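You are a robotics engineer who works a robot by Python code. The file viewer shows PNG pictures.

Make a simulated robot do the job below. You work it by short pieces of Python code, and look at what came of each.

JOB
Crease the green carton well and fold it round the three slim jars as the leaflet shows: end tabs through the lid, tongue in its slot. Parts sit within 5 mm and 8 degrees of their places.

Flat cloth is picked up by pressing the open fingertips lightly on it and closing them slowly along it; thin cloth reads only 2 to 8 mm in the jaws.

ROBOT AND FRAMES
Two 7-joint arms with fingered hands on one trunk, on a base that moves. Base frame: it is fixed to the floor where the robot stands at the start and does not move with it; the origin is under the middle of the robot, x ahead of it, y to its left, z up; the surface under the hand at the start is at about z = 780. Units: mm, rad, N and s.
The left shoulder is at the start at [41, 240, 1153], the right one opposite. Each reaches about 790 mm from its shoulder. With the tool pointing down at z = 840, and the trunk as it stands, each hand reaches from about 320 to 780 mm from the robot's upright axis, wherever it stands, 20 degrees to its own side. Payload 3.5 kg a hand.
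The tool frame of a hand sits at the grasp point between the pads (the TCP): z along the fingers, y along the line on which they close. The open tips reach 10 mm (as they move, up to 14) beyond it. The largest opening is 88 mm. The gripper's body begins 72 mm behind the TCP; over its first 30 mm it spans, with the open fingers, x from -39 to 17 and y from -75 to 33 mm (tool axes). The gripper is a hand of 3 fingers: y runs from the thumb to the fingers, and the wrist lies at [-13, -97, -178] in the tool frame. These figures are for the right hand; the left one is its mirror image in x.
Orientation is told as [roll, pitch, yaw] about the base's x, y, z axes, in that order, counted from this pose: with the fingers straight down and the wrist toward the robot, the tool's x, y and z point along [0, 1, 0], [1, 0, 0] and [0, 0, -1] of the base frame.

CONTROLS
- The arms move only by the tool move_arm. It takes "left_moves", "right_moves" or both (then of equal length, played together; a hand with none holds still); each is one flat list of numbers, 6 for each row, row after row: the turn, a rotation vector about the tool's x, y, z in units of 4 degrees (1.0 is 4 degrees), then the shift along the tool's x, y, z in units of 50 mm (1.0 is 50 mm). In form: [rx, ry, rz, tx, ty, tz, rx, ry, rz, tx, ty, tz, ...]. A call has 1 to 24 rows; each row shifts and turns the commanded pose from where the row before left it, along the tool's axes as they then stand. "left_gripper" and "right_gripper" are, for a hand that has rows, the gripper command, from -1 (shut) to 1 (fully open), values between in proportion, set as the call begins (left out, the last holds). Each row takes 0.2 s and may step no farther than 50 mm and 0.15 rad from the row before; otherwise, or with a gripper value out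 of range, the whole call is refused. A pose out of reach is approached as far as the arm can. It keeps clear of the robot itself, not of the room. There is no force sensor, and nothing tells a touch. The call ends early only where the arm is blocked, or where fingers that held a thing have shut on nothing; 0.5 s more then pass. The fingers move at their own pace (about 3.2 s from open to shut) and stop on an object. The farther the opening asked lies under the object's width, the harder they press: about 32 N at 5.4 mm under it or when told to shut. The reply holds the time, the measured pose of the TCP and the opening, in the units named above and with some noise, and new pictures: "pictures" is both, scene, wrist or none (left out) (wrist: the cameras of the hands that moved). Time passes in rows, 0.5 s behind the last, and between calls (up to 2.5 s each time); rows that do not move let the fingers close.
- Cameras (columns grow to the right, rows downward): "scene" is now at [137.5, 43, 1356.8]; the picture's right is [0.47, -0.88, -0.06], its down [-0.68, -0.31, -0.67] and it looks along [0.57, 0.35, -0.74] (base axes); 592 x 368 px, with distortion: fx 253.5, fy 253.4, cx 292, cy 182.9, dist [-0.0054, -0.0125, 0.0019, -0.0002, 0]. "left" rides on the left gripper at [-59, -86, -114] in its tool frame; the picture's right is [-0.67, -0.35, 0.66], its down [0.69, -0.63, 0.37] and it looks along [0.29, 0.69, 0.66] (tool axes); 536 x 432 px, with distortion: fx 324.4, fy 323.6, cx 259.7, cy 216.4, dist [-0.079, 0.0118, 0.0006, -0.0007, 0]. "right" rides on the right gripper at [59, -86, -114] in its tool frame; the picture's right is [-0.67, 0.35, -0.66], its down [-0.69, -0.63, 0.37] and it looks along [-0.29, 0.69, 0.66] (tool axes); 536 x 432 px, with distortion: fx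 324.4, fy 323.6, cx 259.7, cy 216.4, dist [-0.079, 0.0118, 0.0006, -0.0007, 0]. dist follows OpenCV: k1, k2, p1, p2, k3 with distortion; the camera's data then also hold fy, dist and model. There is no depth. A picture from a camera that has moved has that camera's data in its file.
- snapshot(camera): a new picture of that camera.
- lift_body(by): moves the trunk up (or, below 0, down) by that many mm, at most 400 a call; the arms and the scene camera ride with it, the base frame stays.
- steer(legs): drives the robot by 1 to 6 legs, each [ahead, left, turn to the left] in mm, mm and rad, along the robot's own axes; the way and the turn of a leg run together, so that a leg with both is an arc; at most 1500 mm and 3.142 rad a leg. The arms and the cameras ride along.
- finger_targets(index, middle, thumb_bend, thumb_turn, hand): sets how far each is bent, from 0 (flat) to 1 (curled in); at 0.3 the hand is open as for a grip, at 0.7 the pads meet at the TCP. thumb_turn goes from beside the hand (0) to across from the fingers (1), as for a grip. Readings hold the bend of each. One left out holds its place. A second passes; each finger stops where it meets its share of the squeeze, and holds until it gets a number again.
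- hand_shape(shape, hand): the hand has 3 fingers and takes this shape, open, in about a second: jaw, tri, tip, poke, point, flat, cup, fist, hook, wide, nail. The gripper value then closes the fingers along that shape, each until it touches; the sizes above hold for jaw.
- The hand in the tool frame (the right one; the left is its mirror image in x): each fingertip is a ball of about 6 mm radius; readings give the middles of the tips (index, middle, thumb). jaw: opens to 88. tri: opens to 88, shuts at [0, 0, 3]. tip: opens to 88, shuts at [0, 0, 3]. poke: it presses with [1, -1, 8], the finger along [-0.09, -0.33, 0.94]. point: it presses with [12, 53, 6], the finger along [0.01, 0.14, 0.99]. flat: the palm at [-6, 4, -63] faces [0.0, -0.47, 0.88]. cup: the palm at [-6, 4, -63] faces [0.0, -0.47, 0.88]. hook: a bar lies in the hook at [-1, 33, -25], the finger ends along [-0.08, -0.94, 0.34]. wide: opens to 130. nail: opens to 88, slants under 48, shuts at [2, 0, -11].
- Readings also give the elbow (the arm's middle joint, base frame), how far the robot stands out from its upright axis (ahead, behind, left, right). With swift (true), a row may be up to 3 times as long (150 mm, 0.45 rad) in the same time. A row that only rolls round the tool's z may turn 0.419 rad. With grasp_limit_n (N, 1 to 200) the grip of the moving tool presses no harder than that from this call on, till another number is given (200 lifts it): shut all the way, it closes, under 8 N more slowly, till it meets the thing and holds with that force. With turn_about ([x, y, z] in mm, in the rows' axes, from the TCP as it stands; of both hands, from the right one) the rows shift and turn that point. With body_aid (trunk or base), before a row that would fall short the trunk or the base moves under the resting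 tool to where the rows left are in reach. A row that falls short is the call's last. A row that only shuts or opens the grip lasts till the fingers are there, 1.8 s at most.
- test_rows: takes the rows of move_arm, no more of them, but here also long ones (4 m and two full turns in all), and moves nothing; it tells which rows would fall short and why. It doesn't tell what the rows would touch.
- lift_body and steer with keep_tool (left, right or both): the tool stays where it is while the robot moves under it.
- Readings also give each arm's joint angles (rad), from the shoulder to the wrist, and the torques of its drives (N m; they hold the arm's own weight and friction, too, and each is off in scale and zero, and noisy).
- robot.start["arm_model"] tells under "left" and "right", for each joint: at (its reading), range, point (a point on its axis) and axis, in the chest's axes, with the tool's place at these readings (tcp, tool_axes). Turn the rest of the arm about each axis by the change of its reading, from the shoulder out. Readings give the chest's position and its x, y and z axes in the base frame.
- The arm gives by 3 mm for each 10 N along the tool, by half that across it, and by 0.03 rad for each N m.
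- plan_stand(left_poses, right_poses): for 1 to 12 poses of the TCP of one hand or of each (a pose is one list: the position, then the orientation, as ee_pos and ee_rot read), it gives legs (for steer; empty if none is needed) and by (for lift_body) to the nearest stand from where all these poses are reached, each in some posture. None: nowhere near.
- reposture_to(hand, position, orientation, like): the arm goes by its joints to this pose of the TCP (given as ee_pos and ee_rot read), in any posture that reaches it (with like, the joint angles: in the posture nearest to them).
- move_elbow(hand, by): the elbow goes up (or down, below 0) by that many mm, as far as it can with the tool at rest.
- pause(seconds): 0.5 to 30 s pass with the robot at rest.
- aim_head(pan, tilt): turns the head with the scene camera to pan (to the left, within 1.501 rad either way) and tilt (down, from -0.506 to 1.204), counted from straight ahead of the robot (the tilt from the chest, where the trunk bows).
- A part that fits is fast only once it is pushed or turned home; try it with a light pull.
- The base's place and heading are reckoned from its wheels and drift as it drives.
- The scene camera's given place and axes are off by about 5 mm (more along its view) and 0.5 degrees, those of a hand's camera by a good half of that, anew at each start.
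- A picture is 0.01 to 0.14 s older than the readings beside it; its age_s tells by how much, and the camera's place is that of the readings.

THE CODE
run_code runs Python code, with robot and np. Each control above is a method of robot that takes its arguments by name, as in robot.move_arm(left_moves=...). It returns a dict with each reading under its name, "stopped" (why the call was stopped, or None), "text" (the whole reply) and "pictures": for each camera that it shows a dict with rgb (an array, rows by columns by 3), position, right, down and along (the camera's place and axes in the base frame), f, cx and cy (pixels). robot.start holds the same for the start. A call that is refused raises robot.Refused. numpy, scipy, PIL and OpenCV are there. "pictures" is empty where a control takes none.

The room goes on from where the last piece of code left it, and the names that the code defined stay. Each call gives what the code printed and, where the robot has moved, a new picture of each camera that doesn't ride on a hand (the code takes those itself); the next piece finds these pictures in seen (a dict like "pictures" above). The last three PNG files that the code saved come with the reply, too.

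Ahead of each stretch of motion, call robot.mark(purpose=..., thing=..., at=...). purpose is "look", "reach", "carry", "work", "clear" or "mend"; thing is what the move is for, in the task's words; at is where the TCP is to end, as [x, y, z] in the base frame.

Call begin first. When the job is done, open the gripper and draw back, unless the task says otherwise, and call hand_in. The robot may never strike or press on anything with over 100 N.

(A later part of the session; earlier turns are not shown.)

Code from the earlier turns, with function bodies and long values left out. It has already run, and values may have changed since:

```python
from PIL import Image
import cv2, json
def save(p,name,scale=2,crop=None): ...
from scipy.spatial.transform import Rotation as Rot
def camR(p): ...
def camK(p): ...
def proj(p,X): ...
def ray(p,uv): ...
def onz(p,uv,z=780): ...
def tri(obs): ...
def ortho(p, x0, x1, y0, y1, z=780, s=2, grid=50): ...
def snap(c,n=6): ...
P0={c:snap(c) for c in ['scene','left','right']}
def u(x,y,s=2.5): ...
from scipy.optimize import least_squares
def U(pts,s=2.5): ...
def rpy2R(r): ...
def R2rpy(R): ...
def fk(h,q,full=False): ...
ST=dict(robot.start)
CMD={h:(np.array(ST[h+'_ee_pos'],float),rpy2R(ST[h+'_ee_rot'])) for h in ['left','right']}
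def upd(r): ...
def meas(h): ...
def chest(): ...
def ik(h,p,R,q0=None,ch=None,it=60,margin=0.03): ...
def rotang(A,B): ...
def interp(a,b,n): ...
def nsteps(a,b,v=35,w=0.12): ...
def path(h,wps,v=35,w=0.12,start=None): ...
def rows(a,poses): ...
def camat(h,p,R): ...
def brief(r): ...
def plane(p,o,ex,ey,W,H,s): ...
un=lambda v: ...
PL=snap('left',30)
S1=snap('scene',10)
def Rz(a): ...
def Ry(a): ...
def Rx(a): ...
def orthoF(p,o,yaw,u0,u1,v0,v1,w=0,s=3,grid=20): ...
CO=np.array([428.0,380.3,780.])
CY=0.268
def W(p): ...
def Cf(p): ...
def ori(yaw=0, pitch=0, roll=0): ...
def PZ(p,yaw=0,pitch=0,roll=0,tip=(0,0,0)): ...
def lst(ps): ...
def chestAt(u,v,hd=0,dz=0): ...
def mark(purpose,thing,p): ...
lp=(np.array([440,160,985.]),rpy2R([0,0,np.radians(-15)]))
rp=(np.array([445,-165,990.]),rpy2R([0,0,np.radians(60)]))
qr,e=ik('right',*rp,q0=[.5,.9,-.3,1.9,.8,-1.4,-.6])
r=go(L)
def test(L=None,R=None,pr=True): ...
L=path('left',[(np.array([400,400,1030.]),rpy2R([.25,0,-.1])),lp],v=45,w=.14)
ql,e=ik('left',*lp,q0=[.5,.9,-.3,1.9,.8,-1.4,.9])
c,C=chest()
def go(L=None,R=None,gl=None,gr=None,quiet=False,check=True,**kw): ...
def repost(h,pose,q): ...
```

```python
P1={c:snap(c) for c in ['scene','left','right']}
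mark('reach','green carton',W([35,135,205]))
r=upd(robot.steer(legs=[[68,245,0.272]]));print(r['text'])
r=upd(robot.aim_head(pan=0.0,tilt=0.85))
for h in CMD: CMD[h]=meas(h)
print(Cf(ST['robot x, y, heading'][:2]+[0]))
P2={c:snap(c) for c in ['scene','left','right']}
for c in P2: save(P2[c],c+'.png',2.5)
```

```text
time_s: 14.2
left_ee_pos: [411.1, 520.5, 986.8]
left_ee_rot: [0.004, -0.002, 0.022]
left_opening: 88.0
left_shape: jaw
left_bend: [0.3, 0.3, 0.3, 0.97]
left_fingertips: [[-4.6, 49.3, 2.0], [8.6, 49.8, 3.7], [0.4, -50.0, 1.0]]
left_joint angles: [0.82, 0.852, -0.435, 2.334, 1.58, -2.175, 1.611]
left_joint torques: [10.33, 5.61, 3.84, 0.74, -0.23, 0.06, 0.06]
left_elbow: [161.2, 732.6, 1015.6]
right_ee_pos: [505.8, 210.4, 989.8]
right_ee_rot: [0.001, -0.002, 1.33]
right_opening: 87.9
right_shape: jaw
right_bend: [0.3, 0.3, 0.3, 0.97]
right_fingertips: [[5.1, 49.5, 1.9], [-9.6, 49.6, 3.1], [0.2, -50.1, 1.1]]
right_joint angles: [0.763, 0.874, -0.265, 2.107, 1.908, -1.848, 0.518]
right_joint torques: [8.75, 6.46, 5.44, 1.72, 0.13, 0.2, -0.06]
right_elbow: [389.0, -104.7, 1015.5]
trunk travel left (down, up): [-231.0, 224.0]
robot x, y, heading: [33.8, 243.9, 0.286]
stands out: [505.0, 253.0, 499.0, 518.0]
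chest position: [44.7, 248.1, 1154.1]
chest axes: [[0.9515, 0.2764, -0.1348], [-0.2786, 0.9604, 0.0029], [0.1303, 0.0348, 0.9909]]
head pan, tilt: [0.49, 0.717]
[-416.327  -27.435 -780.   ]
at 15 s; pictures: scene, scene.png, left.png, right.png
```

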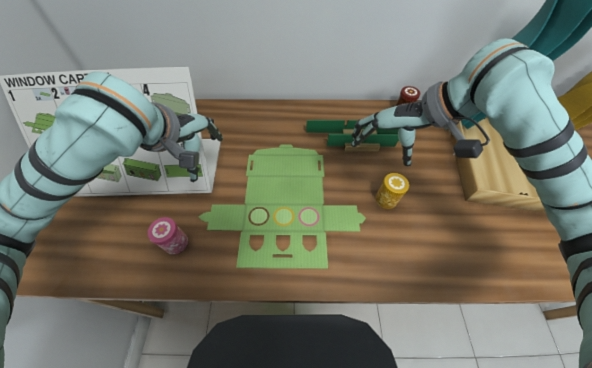

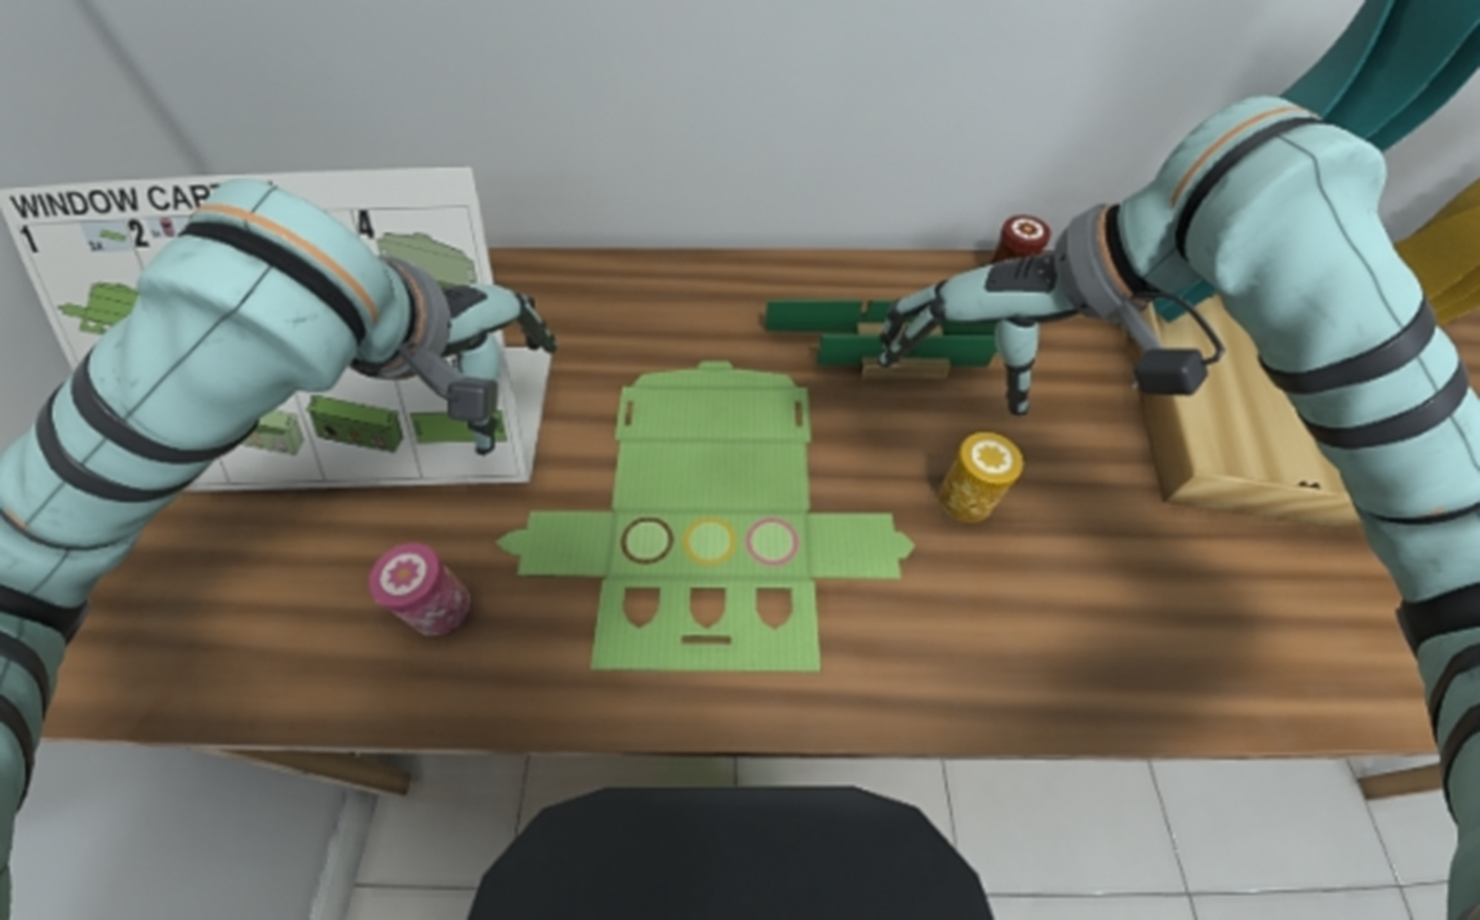

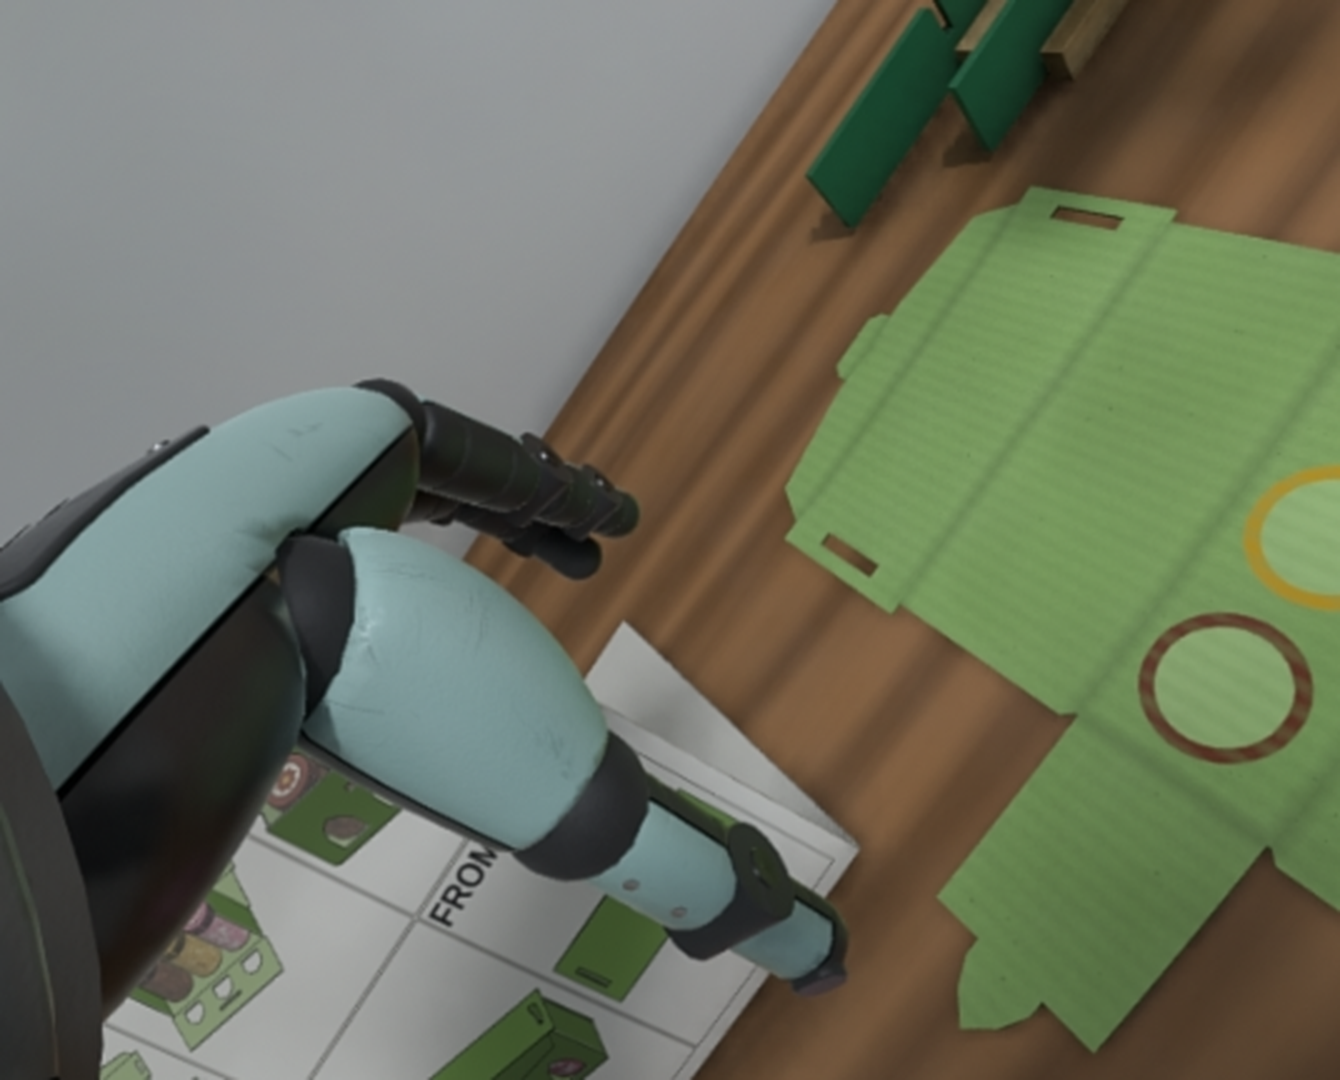

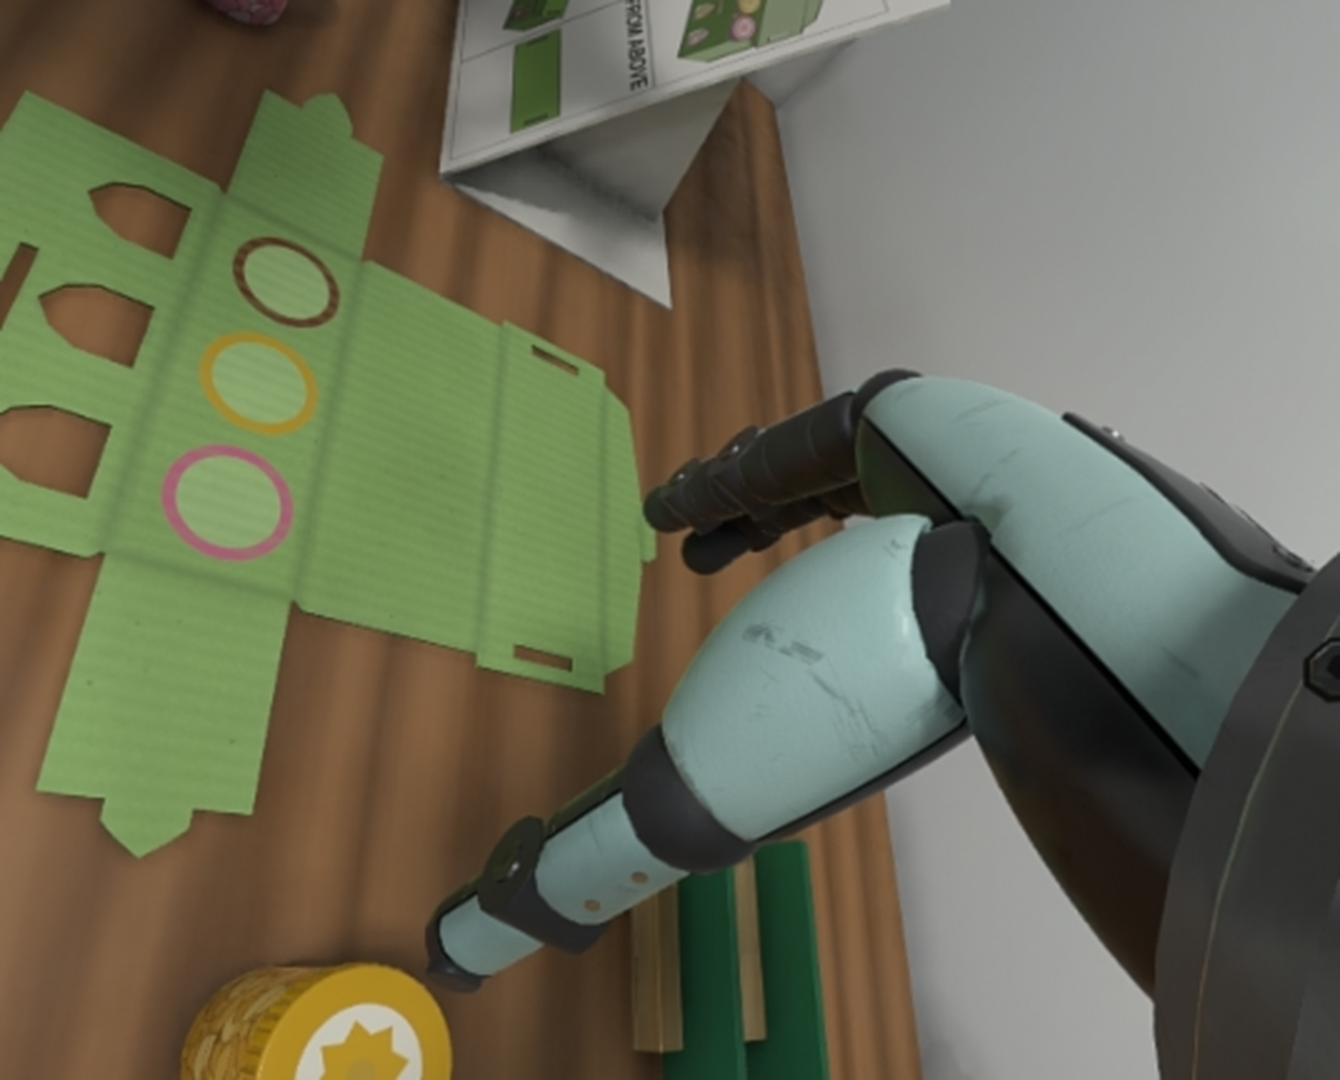

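```python
D=dict(a=36.,b=96.,hb=88.5,lid=75.,fl=30.,tg=12.5,hf=87.,he=88.,wl=101.5,wlid=108.,we=35.,tl=28.,tr=18.,tw=14.3,s0=20.,s1=55.5,sv=96.,sw=3.7,f0=56.5,f1=63.5,fw=22.5)
def polys(D):
    d=type('d',(),D);o={}
    # local coords: (r from hinge, t along hinge (v for long panels, u for ends))
    o['back']=[[(0,d.b),(5,d.wl),(d.hb,d.wl)],[(0,-d.b),(5,-d.wl),(d.hb,-d.wl)]]
    o['lid']=[[(0,s*d.wl),(0,s*d.wlid),(d.lid+1,s*d.wlid),(d.lid+1,s*96)] for s in(1,-1)]+[[(d.s0,s*d.sv-d.sw),(d.s1,s*d.sv-d.sw),(d.s1,s*d.sv+d.sw),(d.s0,s*d.sv+d.sw),(d.s0,s*d.sv-d.sw)] for s in(1,-1)]
    o['flap']=[[(1,s*96),(d.fl-9,s*85.5),(d.fl+.5,s*27),(d.fl+.5,s*20)] for s in(1,-1)]
    o['tongue']=[[(0,20),(6,20),(d.tg,15),(d.tg,-15),(6,-20),(0,-20)]]
    o['front']=[[(0,d.b),(5,d.wl),(d.hf,d.wl),(d.hf,-d.wl),(5,-d.wl),(0,-d.b)],[(d.f0,d.fw),(d.f1,d.fw),(d.f1,-d.fw),(d.f0,-d.fw),(d.f0,d.fw)]]+[[(10.5,c+17),(32,c+17),(43,c+11),(50,c),(43,c-11),(32,c-17),(10.5,c-17),(10.5,c+17)] for c in(-62,0,62)]
    o['L']=[[(0,d.we),(d.he,d.we),(d.he,d.tw),(d.he+d.tl-11,d.tw-3.5),(d.he+d.tl,0),(d.he+d.tl-11,-d.tw+3.5),(d.he,-d.tw),(d.he,-d.we),(0,-d.we)]]
    o['R']=[[(0,d.we),(d.he,d.we),(d.he,d.tw),(d.he+d.tr-11,d.tw),(d.he+d.tr,0),(d.he+d.tr-11,-d.tw),(d.he,-d.tw),(d.he,-d.we),(0,-d.we)]]
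    return o
ANG=dict(back=0.,lid=0.,flap=0.,tongue=0.,front=0.,L=0.,R=0.)
HZ=1.0
def frames(A,D=None):
    D=D or globals()['D'];f={};rad=np.radians
    o=np.array([D['a'],0,HZ]);th=0
    for k,l in [('back','hb'),('lid','lid'),('flap','fl'),('tongue','tg')]:
        th+=rad(A[k]);e=np.array([np.cos(th),0,np.sin(th)]);f[k]=(o,e,np.array([0,1.,0]));o=o+e*D[l]
    t=rad(A['front']);f['front']=(np.array([-D['a'],0,HZ]),np.array([-np.cos(t),0,np.sin(t)]),np.array([0,1.,0]))
    for k,s in [('L',1),('R',-1)]:
        t=rad(A[k]);f[k]=(np.array([0,s*D['b'],HZ]),np.array([0,s*np.cos(t),np.sin(t)]),np.array([1.,0,0]))
    return f
def segs(A,D=None,hinges=False):
    D=D or globals()['D'];f=frames(A,D);out=[]
    for k,pl in polys(D).items():
        o,e,t=f[k]
        for l in pl:
            X=[o+e*a+t*b for a,b in l]
            out+=[(k,X[i],X[i+1]) for i in range(len(X)-1)]
        if hinges:
            w={'L':35,'R':35,'tongue':20}.get(k,96);out.append((k,o-t*w,o+t*w))
    return out
CAL={c:np.zeros(6) for c in ['scene','left','right']}
def cal(p,c,x=None):
    x=CAL[c] if x is None else x;q=dict(p);M=camR(p)
    q['position']=p['position']+x[3:]@M
    q['right'],q['down'],q['along']=Rot.from_rotvec(x[:3]/1000).as_matrix()@M
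    return q
def overlay(p,A=None,s=2.5,crop=None,pts=None,gamma=1,lines=True):
    im=cv2.resize(p['rgb'],None,fx=s,fy=s,interpolation=cv2.INTER_CUBIC)
    if gamma!=1: im=(255*(im/255.)**gamma).astype(np.uint8)
    if lines:
      for k,a,b in segs(A or ANG,hinges=True):
        uv=proj(p,W(np.linspace(a,b,8)))
        if uv.min()<-3000: continue
        cv2.polylines(im,[(((uv+.5)*s-.5)*16).astype(np.int32)],False,(255,0,255),1,cv2.LINE_AA,4)
    for X in (pts if pts is not None else []):
        uv=(proj(p,X)[0]+.5)*s-.5;rr=6*p['f']*s/((X-p['position'])@p['along'])
        if uv.min()>-3000: cv2.circle(im,tuple((uv*16).astype(int)),int(abs(rr)*16),(255,255,0),1,cv2.LINE_AA,4)
    if crop: im=im[int(crop[1]*s):int(crop[3]*s),int(crop[0]*s):int(crop[2]*s)]
    return im
from scipy.ndimage import map_coordinates
def tips(h,st=None):
    st=st or ST;return np.array(st[h+'_ee_pos'])+np.array(st[h+'_fingertips'])@rpy2R(st[h+'_ee_rot']).T
def edges_gb(p,A,rngpx=5,only=None):
    # green against brown edges
    rgb=p['rgb'].astype(float);g=(rgb[...,1]-rgb[...,0]);gb=rgb[...,1]-rgb[...,2];out=[]
    for i,(k,a,b) in enumerate(segs(A)):
        if only and k not in only: continue
        l=np.linalg.norm(b-a)
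        if l<12: continue
        for s in np.linspace(4/l,1-4/l,max(2,int(l/6))):
            X=W(a+(b-a)*s);uv=proj(p,[X,X+Rz(CY)@(b-a)/l]);
            if uv.min()<rngpx+3 or uv[0,0]>g.shape[1]-rngpx-4 or uv[0,1]>g.shape[0]-rngpx-4: continue
            t=un(uv[1]-uv[0]);n=np.array([-t[1],t[0]]);o=np.arange(-rngpx-2.5,rngpx+2.51,.25);q=uv[0]+o[:,None]*n
            v=map_coordinates(g,[q[:,1],q[:,0]],order=1);w=map_coordinates(gb,[q[:,1],q[:,0]],order=1)
            dv=np.abs(v[14:-6]-v[6:-14])-0.5*np.abs(o[10:-10]);j=dv.argmax()+10
            lo,hi=sorted([v[j-10],v[j+10]])
            if lo>-12 or hi<15 or max(w[j-10],w[j+10])<25: continue
            seg=(v[j-10:j+11]-v[j-10])/(v[j+10]-v[j-10]);off=o[j+10]-np.trapezoid(seg,dx=.25) if hasattr(np,'trapezoid') else o[j+10]-np.trapz(seg,dx=.25)
            out.append((i,s,uv[0]+off*n,n))
    return out
def eres(p,E,SG,co,cy):
    if not E: return np.zeros(0)
    X=np.array([SG[i][1]+(SG[i][2]-SG[i][1])*s for i,s,_,_ in E])@Rz(cy).T+co
    return ((proj(p,X)-np.array([e[2] for e in E]))*np.array([e[3] for e in E])).sum(1)
for c in P2: Image.fromarray(overlay(P2[c],pts=np.r_[tips('left'),tips('right')])).save(c+'.png')
ST2=dict(ST)
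```

```text
at 15 s; pictures: scene.png, left.png, right.png
```

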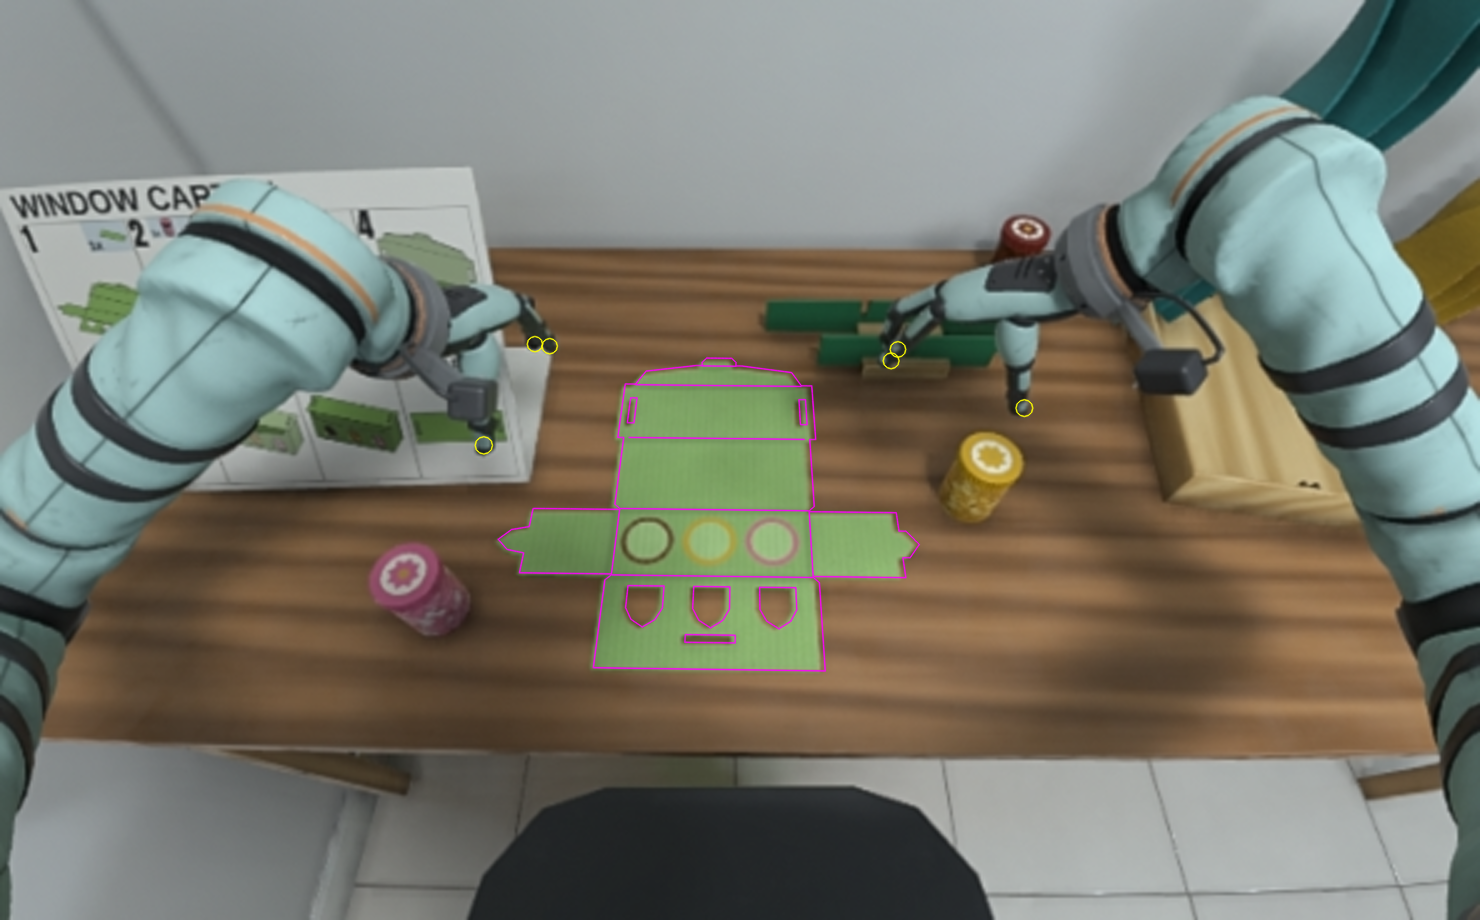

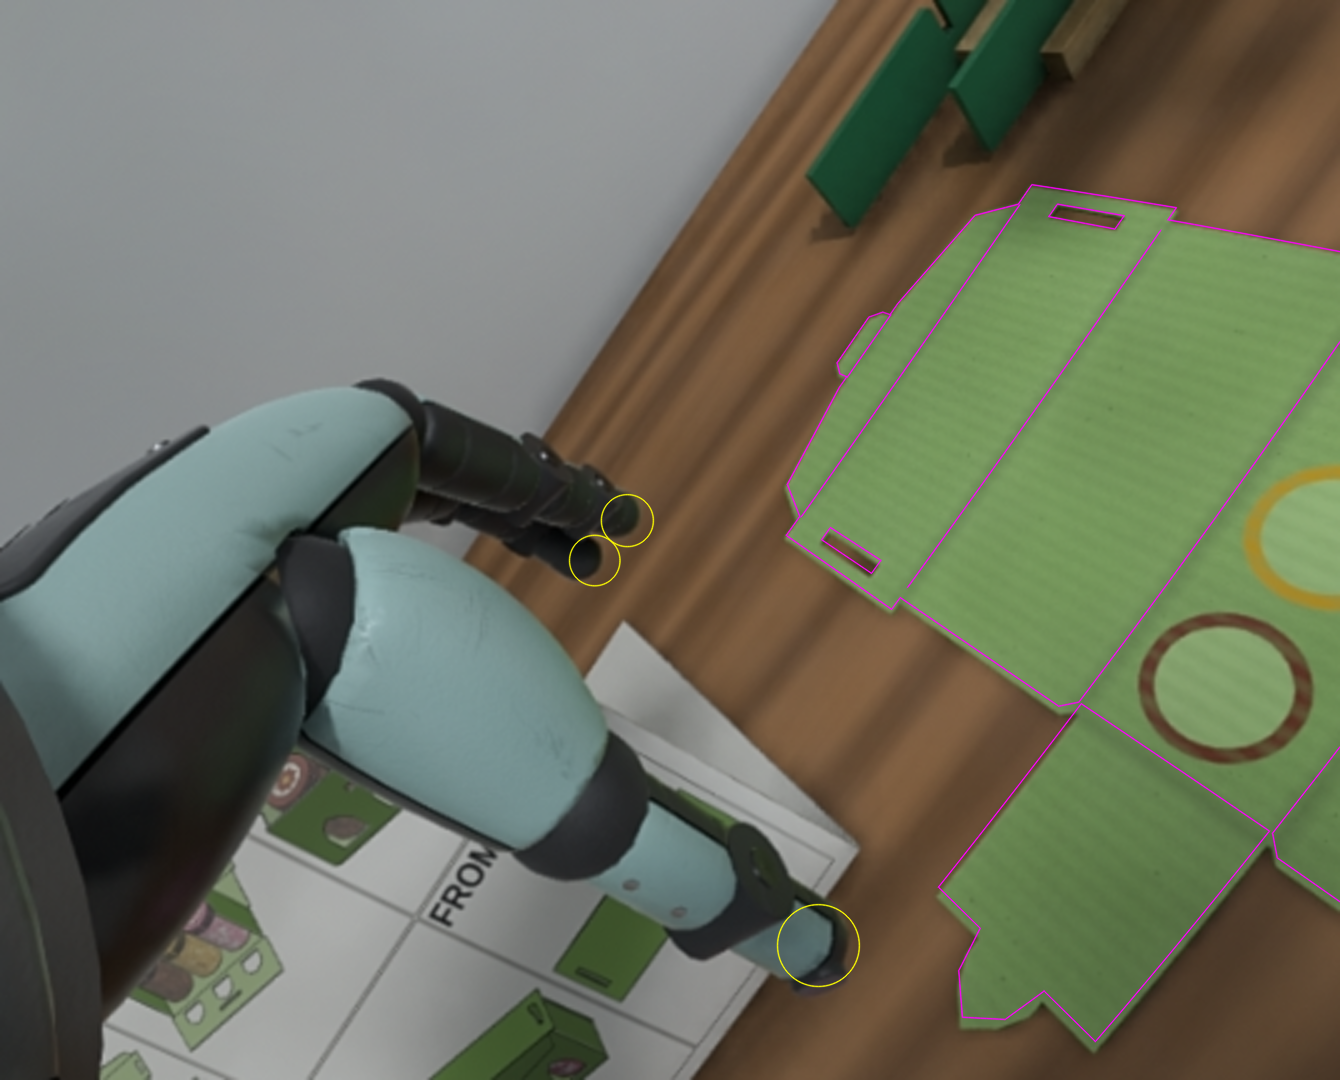

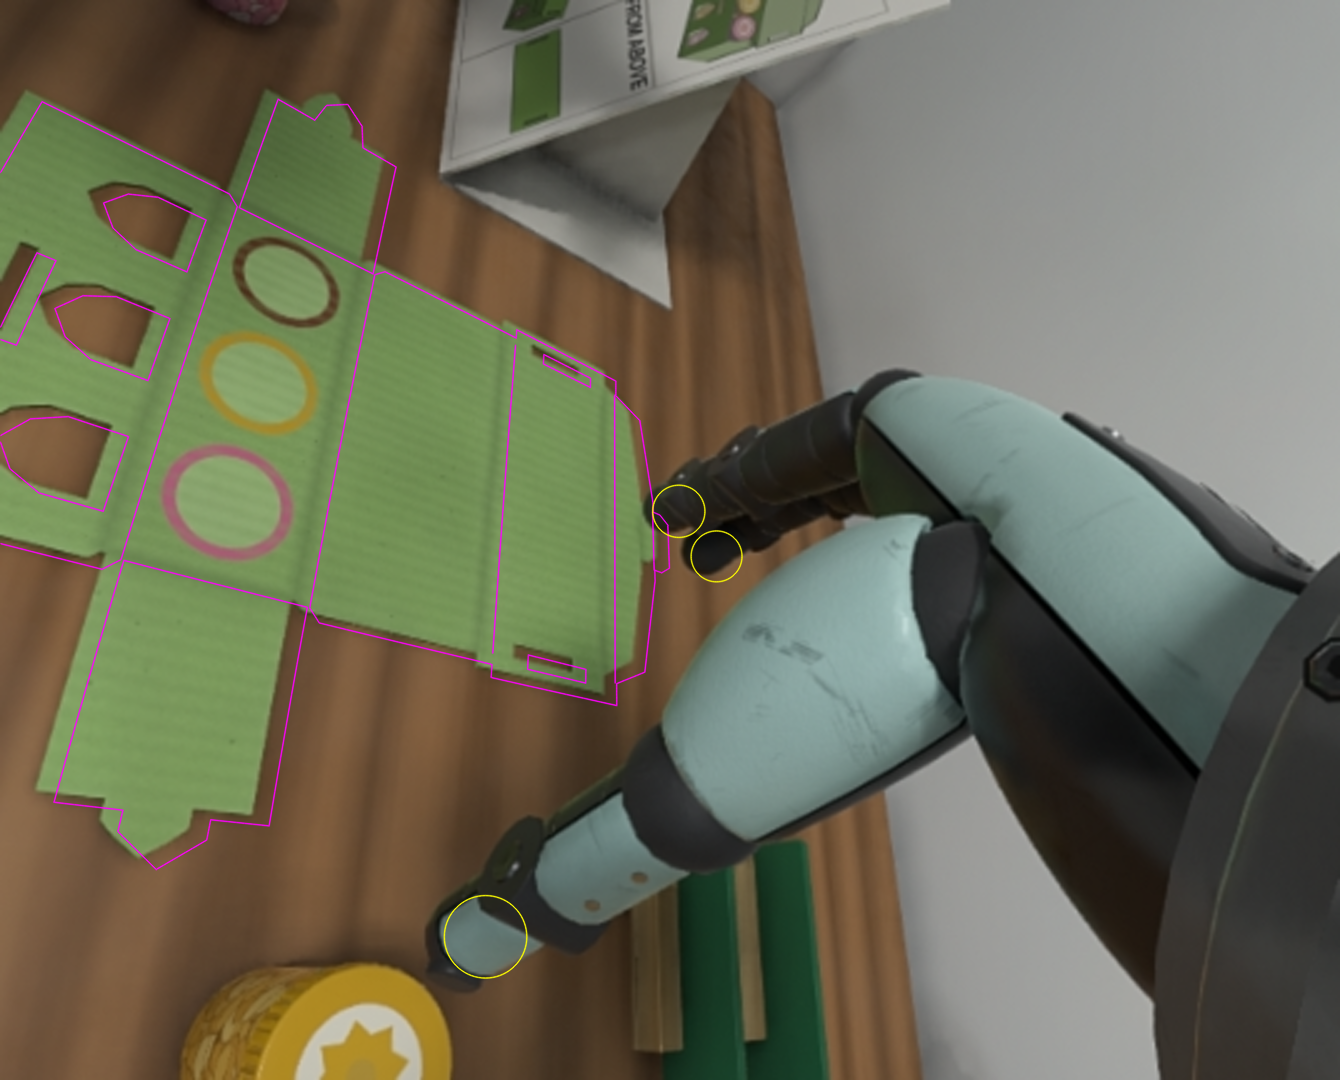

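```python
tipobs=[('left',P2['left'],tips('left',ST2),U([(614,512),(577,555),(808,941)])),
        ('right',P2['right'],tips('right',ST2),U([(668,509),(707,550),(466,938)])),
        ('scene',P2['scene'],np.array([tips('left',ST2)[2],tips('right',ST2)[2],tips('right',ST2)[0]]),U([(484,444),(1018,406),(887,357)]))]
views=[('scene',P2['scene'],0),('left',P2['left'],0),('right',P2['right'],0),('left',P0['left'],1),('scene',S1,1)]
# coarse start for the right camera
SG=segs(ANG);Xr=W([[-123,101.5,1],[0,-202,1],[200.5,-108,1],[-35,184,1]]);ur=U([(26,91),(138,857),(603,692),(267,90)])
CAL['right']=least_squares(lambda x:np.r_[(proj(cal(P2['right'],'right',x),Xr)-ur).ravel(),x/[6,6,6,3,3,3]],np.zeros(6)).x
DK=list(D.keys());D0=dict(D);drift=np.zeros(3);cams=['scene','left','right']
for it in range(4):
    EE=[]
    co,cy=CO.copy(),CY
    for c,p,g in views:
        CO,CY=co+np.r_[drift[:2],0]*g,cy+g*drift[2]/1000
        EE.append(edges_gb(cal(p,c),ANG,4 if it<2 else 2))
    CO,CY=co,cy
    def f(x):
        Dn=dict(zip(DK,x[25:]));SG=segs(ANG,Dn);cl=dict(zip(cams,x[7:25].reshape(3,6)));res=[]
        for (c,p,g),E in zip(views,EE): res.append(eres(cal(p,c,cl[c]),E,SG,x[:3]+np.r_[x[4:6],0]*g,(x[3]+g*x[6])/1000)/0.8)
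        for c,p,X,uv in tipobs: res.append((proj(cal(p,c,cl[c]),X)-uv).ravel()/1.0)
        res+=[x[4:7]/[5,5,10],cl['scene']/[9,9,9,5,5,8],cl['left']/[5,5,5,3,3,4],cl['right']/[5,5,5,3,3,4],(x[25:]-[D0[k] for k in DK])/1.5]
        return np.concatenate(res)
    x0=np.r_[CO,CY*1000,drift,np.concatenate([CAL[c] for c in cams]),[D[k] for k in DK]]
    s=least_squares(f,x0,loss='soft_l1');x=s.x
    CO=x[:3];CY=x[3]/1000;drift=x[4:7];CAL=dict(zip(cams,x[7:25].reshape(3,6)));D=dict(zip(DK,x[25:]))
    print([len(E) for E in EE],np.std(s.fun),CO,CY,drift)
print(CAL,{k:round(v,1) for k,v in D.items()})
print(np.sqrt(np.diag(np.linalg.inv(s.jac.T@s.jac)))[:25])
for c,p,X,uv in tipobs: print(c,(proj(cal(p,c),X)-uv).ravel())
for c in ['left','right']: Image.fromarray(overlay(cal(P2[c],c),pts=np.r_[tips('left'),tips('right')])).save(c+'.png')
Image.fromarray(np.hstack([overlay(cal(P2['right'],'right'),s=9,crop=(160,320,240,400),pts=tips('right'),gamma=.6,lines=False),overlay(cal(P2['right'],'right'),s=9,crop=(0,90,80,170),lines=False)])).save('z.png')
```

```text
[266, 139, 245, 249, 266] 0.714516355193704 [423.229 381.752 778.732] 0.2709544203007162 [ 1.861 -1.327 -5.342]
[276, 137, 241, 245, 263] 0.6249666572802808 [423.19  381.725 778.796] 0.271077002581634 [ 1.878 -1.32  -5.358]
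[270, 136, 240, 249, 257] 0.31037095318519903 [423.237 381.756 778.838] 0.2713665154859626 [ 1.847 -1.304 -5.385]
[269, 136, 240, 248, 257] 0.28356616954530706 [423.228 381.747 778.853] 0.2713637534911324 [ 1.849 -1.304 -5.362]
{'scene': array([ 5.518, -1.277, -1.191,  0.475, -1.529, -4.623]), 'left': array([ 6.995, -3.122, -0.65 ,  2.159,  0.253,  1.161]), 'right': array([ 3.842,  0.834,  1.594,  2.557, -0.217,  1.107])} {'a': np.float64(35.8), 'b': np.float64(96.2), 'hb': np.float64(88.7), 'lid': np.float64(75.2), 'fl': np.float64(27.9), 'tg': np.float64(12.1), 'hf': np.float64(87.2), 'he': np.float64(88.2), 'wl': np.float64(101.4), 'wlid': np.float64(107.5), 'we': np.float64(35.0), 'tl': np.float64(27.4), 'tr': np.float64(18.1), 'tw': np.float64(14.7), 's0': np.float64(20.0), 's1': np.float64(55.5), 'sv': np.float64(95.6), 'sw': np.float64(3.5), 'f0': np.float64(56.5), 'f1': np.float64(63.1), 'fw': np.float64(22.5)}
[0.463 0.438 0.794 1.958 0.262 0.198 1.133 2.156 2.576 1.76  1.723 1.43  0.982 2.122 1.714 1.58  0.62  0.529 0.726 2.033 1.364 1.652 0.373 0.599
 0.779]
left [ 0.314  0.509  2.105 -0.583 -2.228 -0.206]
right [ 0.008 -0.184 -0.302  1.56   0.289 -0.378]
scene [0.113 0.01  0.552 0.193 0.259 1.032]
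at 15 s; pictures: left.png, right.png, z.png
```

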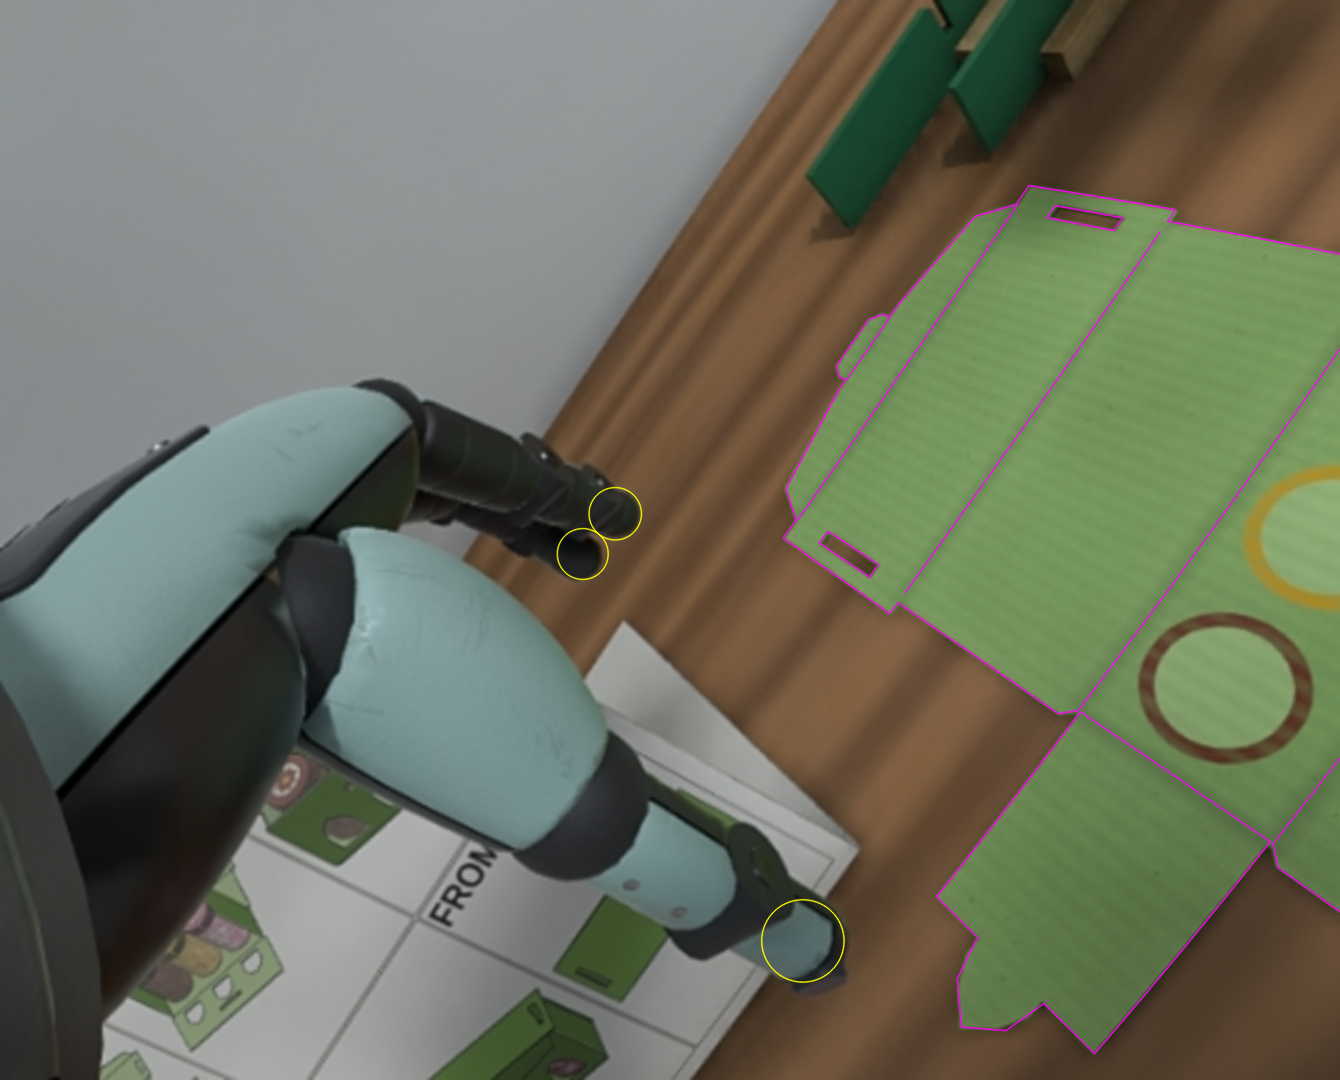

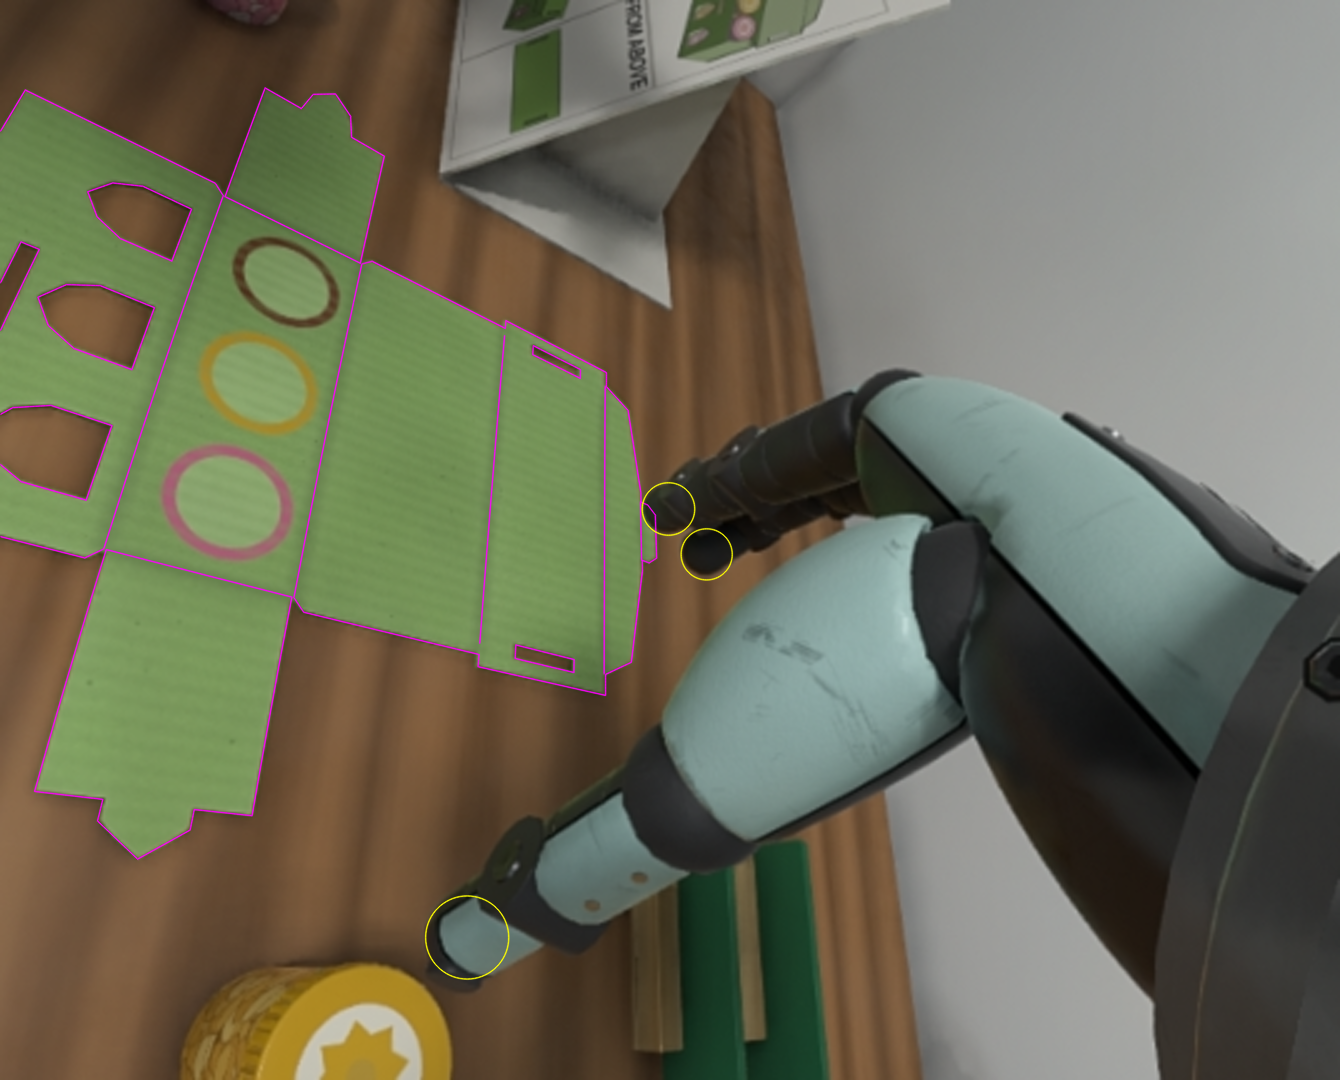

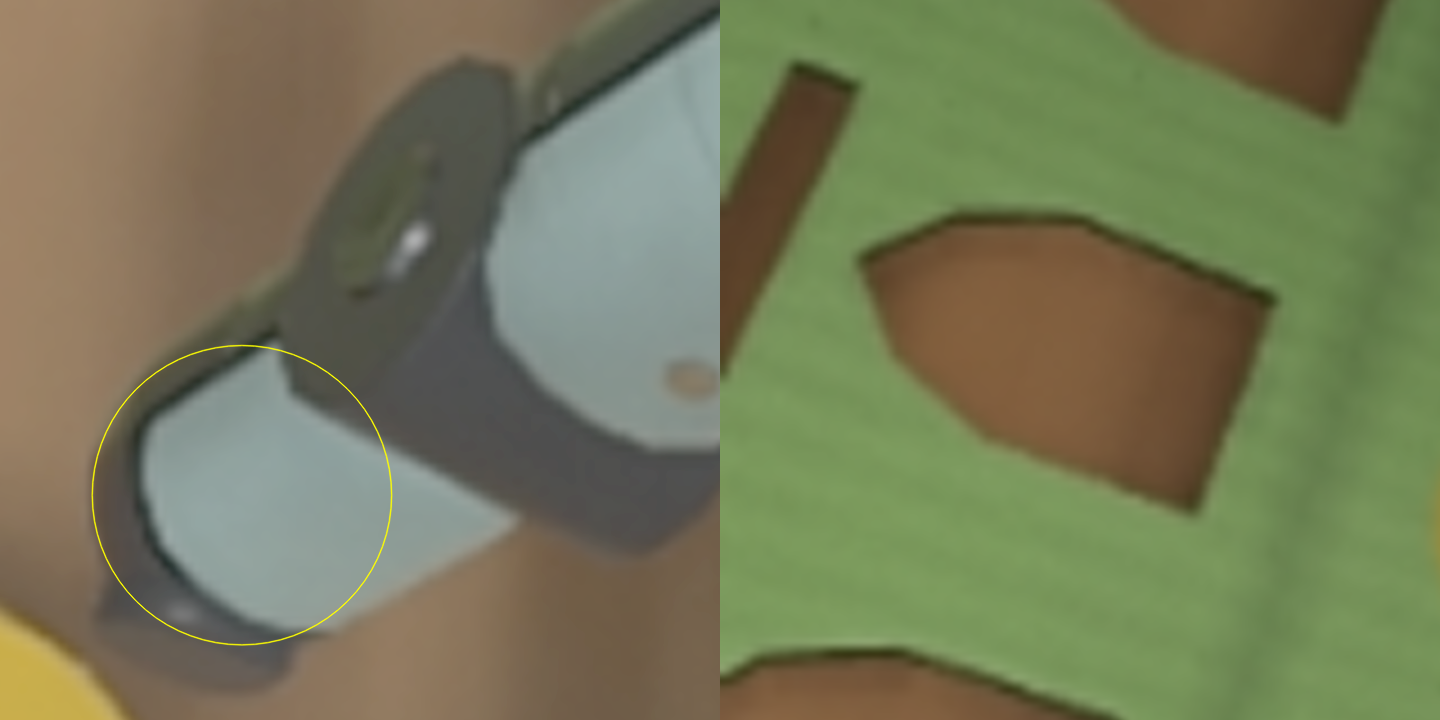

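```python
def onplane(p,uv,o,n):
    d=ray(p,uv);return p['position']+d*(((o-p['position'])@n)/(d@n))[:,None]
pr=cal(P2['right'],'right');p,R=meas('right')
for x in [-4,0,4]:
    X=onplane(pr,np.array([160,320])+U([(190,655),(100,615),(290,670),(230,692),(150,605),(400,230)],9),p+R[:,0]*x,R[:,0]);print(x,((X-p)@R-np.array(ST['right_fingertips'][2])).round(1).tolist())
ps=cal(P2['scene'],'scene')
print('yellow',[Cf(tri([(ps,U((992,455))),(pr,U((364,1072)))])[0])])
def shifted(p):
    q=dict(p);Rd=Rz(-drift[2]/1000);q['position']=Rd@(p['position']-CO-np.r_[drift[:2],0])+CO
    for k in ['right','down','along']: q[k]=Rd@p[k]
    return q
s1=shifted(cal(S1,'scene'));r0=shifted(cal(P0['right'],'right'))
for nm,obs in [('yellow',[(ps,U((992,455))),(s1,U((862,481))),(r0,U((198,384)))]),('pink',[(ps,U((403,573))),(s1,U((358,505)))]),('red',[(ps,U((1027,228))),(s1,U((973,299))),(r0,U((564,183)))])]:
    X,e=tri(obs);print(nm,Cf(X),e)
print(Cf(onz(ps,U([(730,787),(730,755)]),780)),Cf(onz(ps,U([(730,787),(608,788),(545,808)]),250)))
a=overlay(cal(PL,'left'),s=20,crop=(305,365,345,405),gamma=.5,lines=False);b=overlay(pr,s=20,crop=(165,365,205,405),gamma=.5,lines=False)
Image.fromarray(np.hstack([a,b])).save('z.png')
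save(P1['scene'],'z2.png',10,(475,190,592,290))
```

```text
-4 [[-4.2, -4.7, 5.9], [-4.2, -3.0, 15.9], [-4.2, -5.1, -2.7], [-4.2, -6.1, 1.1], [-4.2, -2.5, 11.8], [-4.2, 15.7, 6.9]]
0 [[-0.2, -6.7, -2.2], [-0.2, -5.1, 7.1], [-0.2, -7.1, -10.3], [-0.2, -8.0, -6.7], [-0.2, -4.7, 3.2], [-0.2, 12.3, -1.3]]
4 [[3.8, -8.7, -10.4], [3.8, -7.2, -1.8], [3.8, -9.1, -17.9], [3.8, -9.9, -14.6], [3.8, -6.8, -5.3], [3.8, 9.0, -9.5]]
yellow [array([  50.901, -260.992,   86.224])]
yellow [  50.193 -261.078   85.807] [0.2, 0.2, 0.3]
pink [-67.57  248.053  82.568] [0.3, 0.3]
red [ 385.285 -378.309   82.294] [0.3, 0.5, 1.2]
[[-214.774  -22.813    1.147]
 [-191.238  -22.588    1.147]] [[-161.014  -21.925 -528.853]
 [-164.173  166.91  -528.853]
 [-192.52   260.036 -528.853]]
at 15 s; pictures: z.png, z2.png
```

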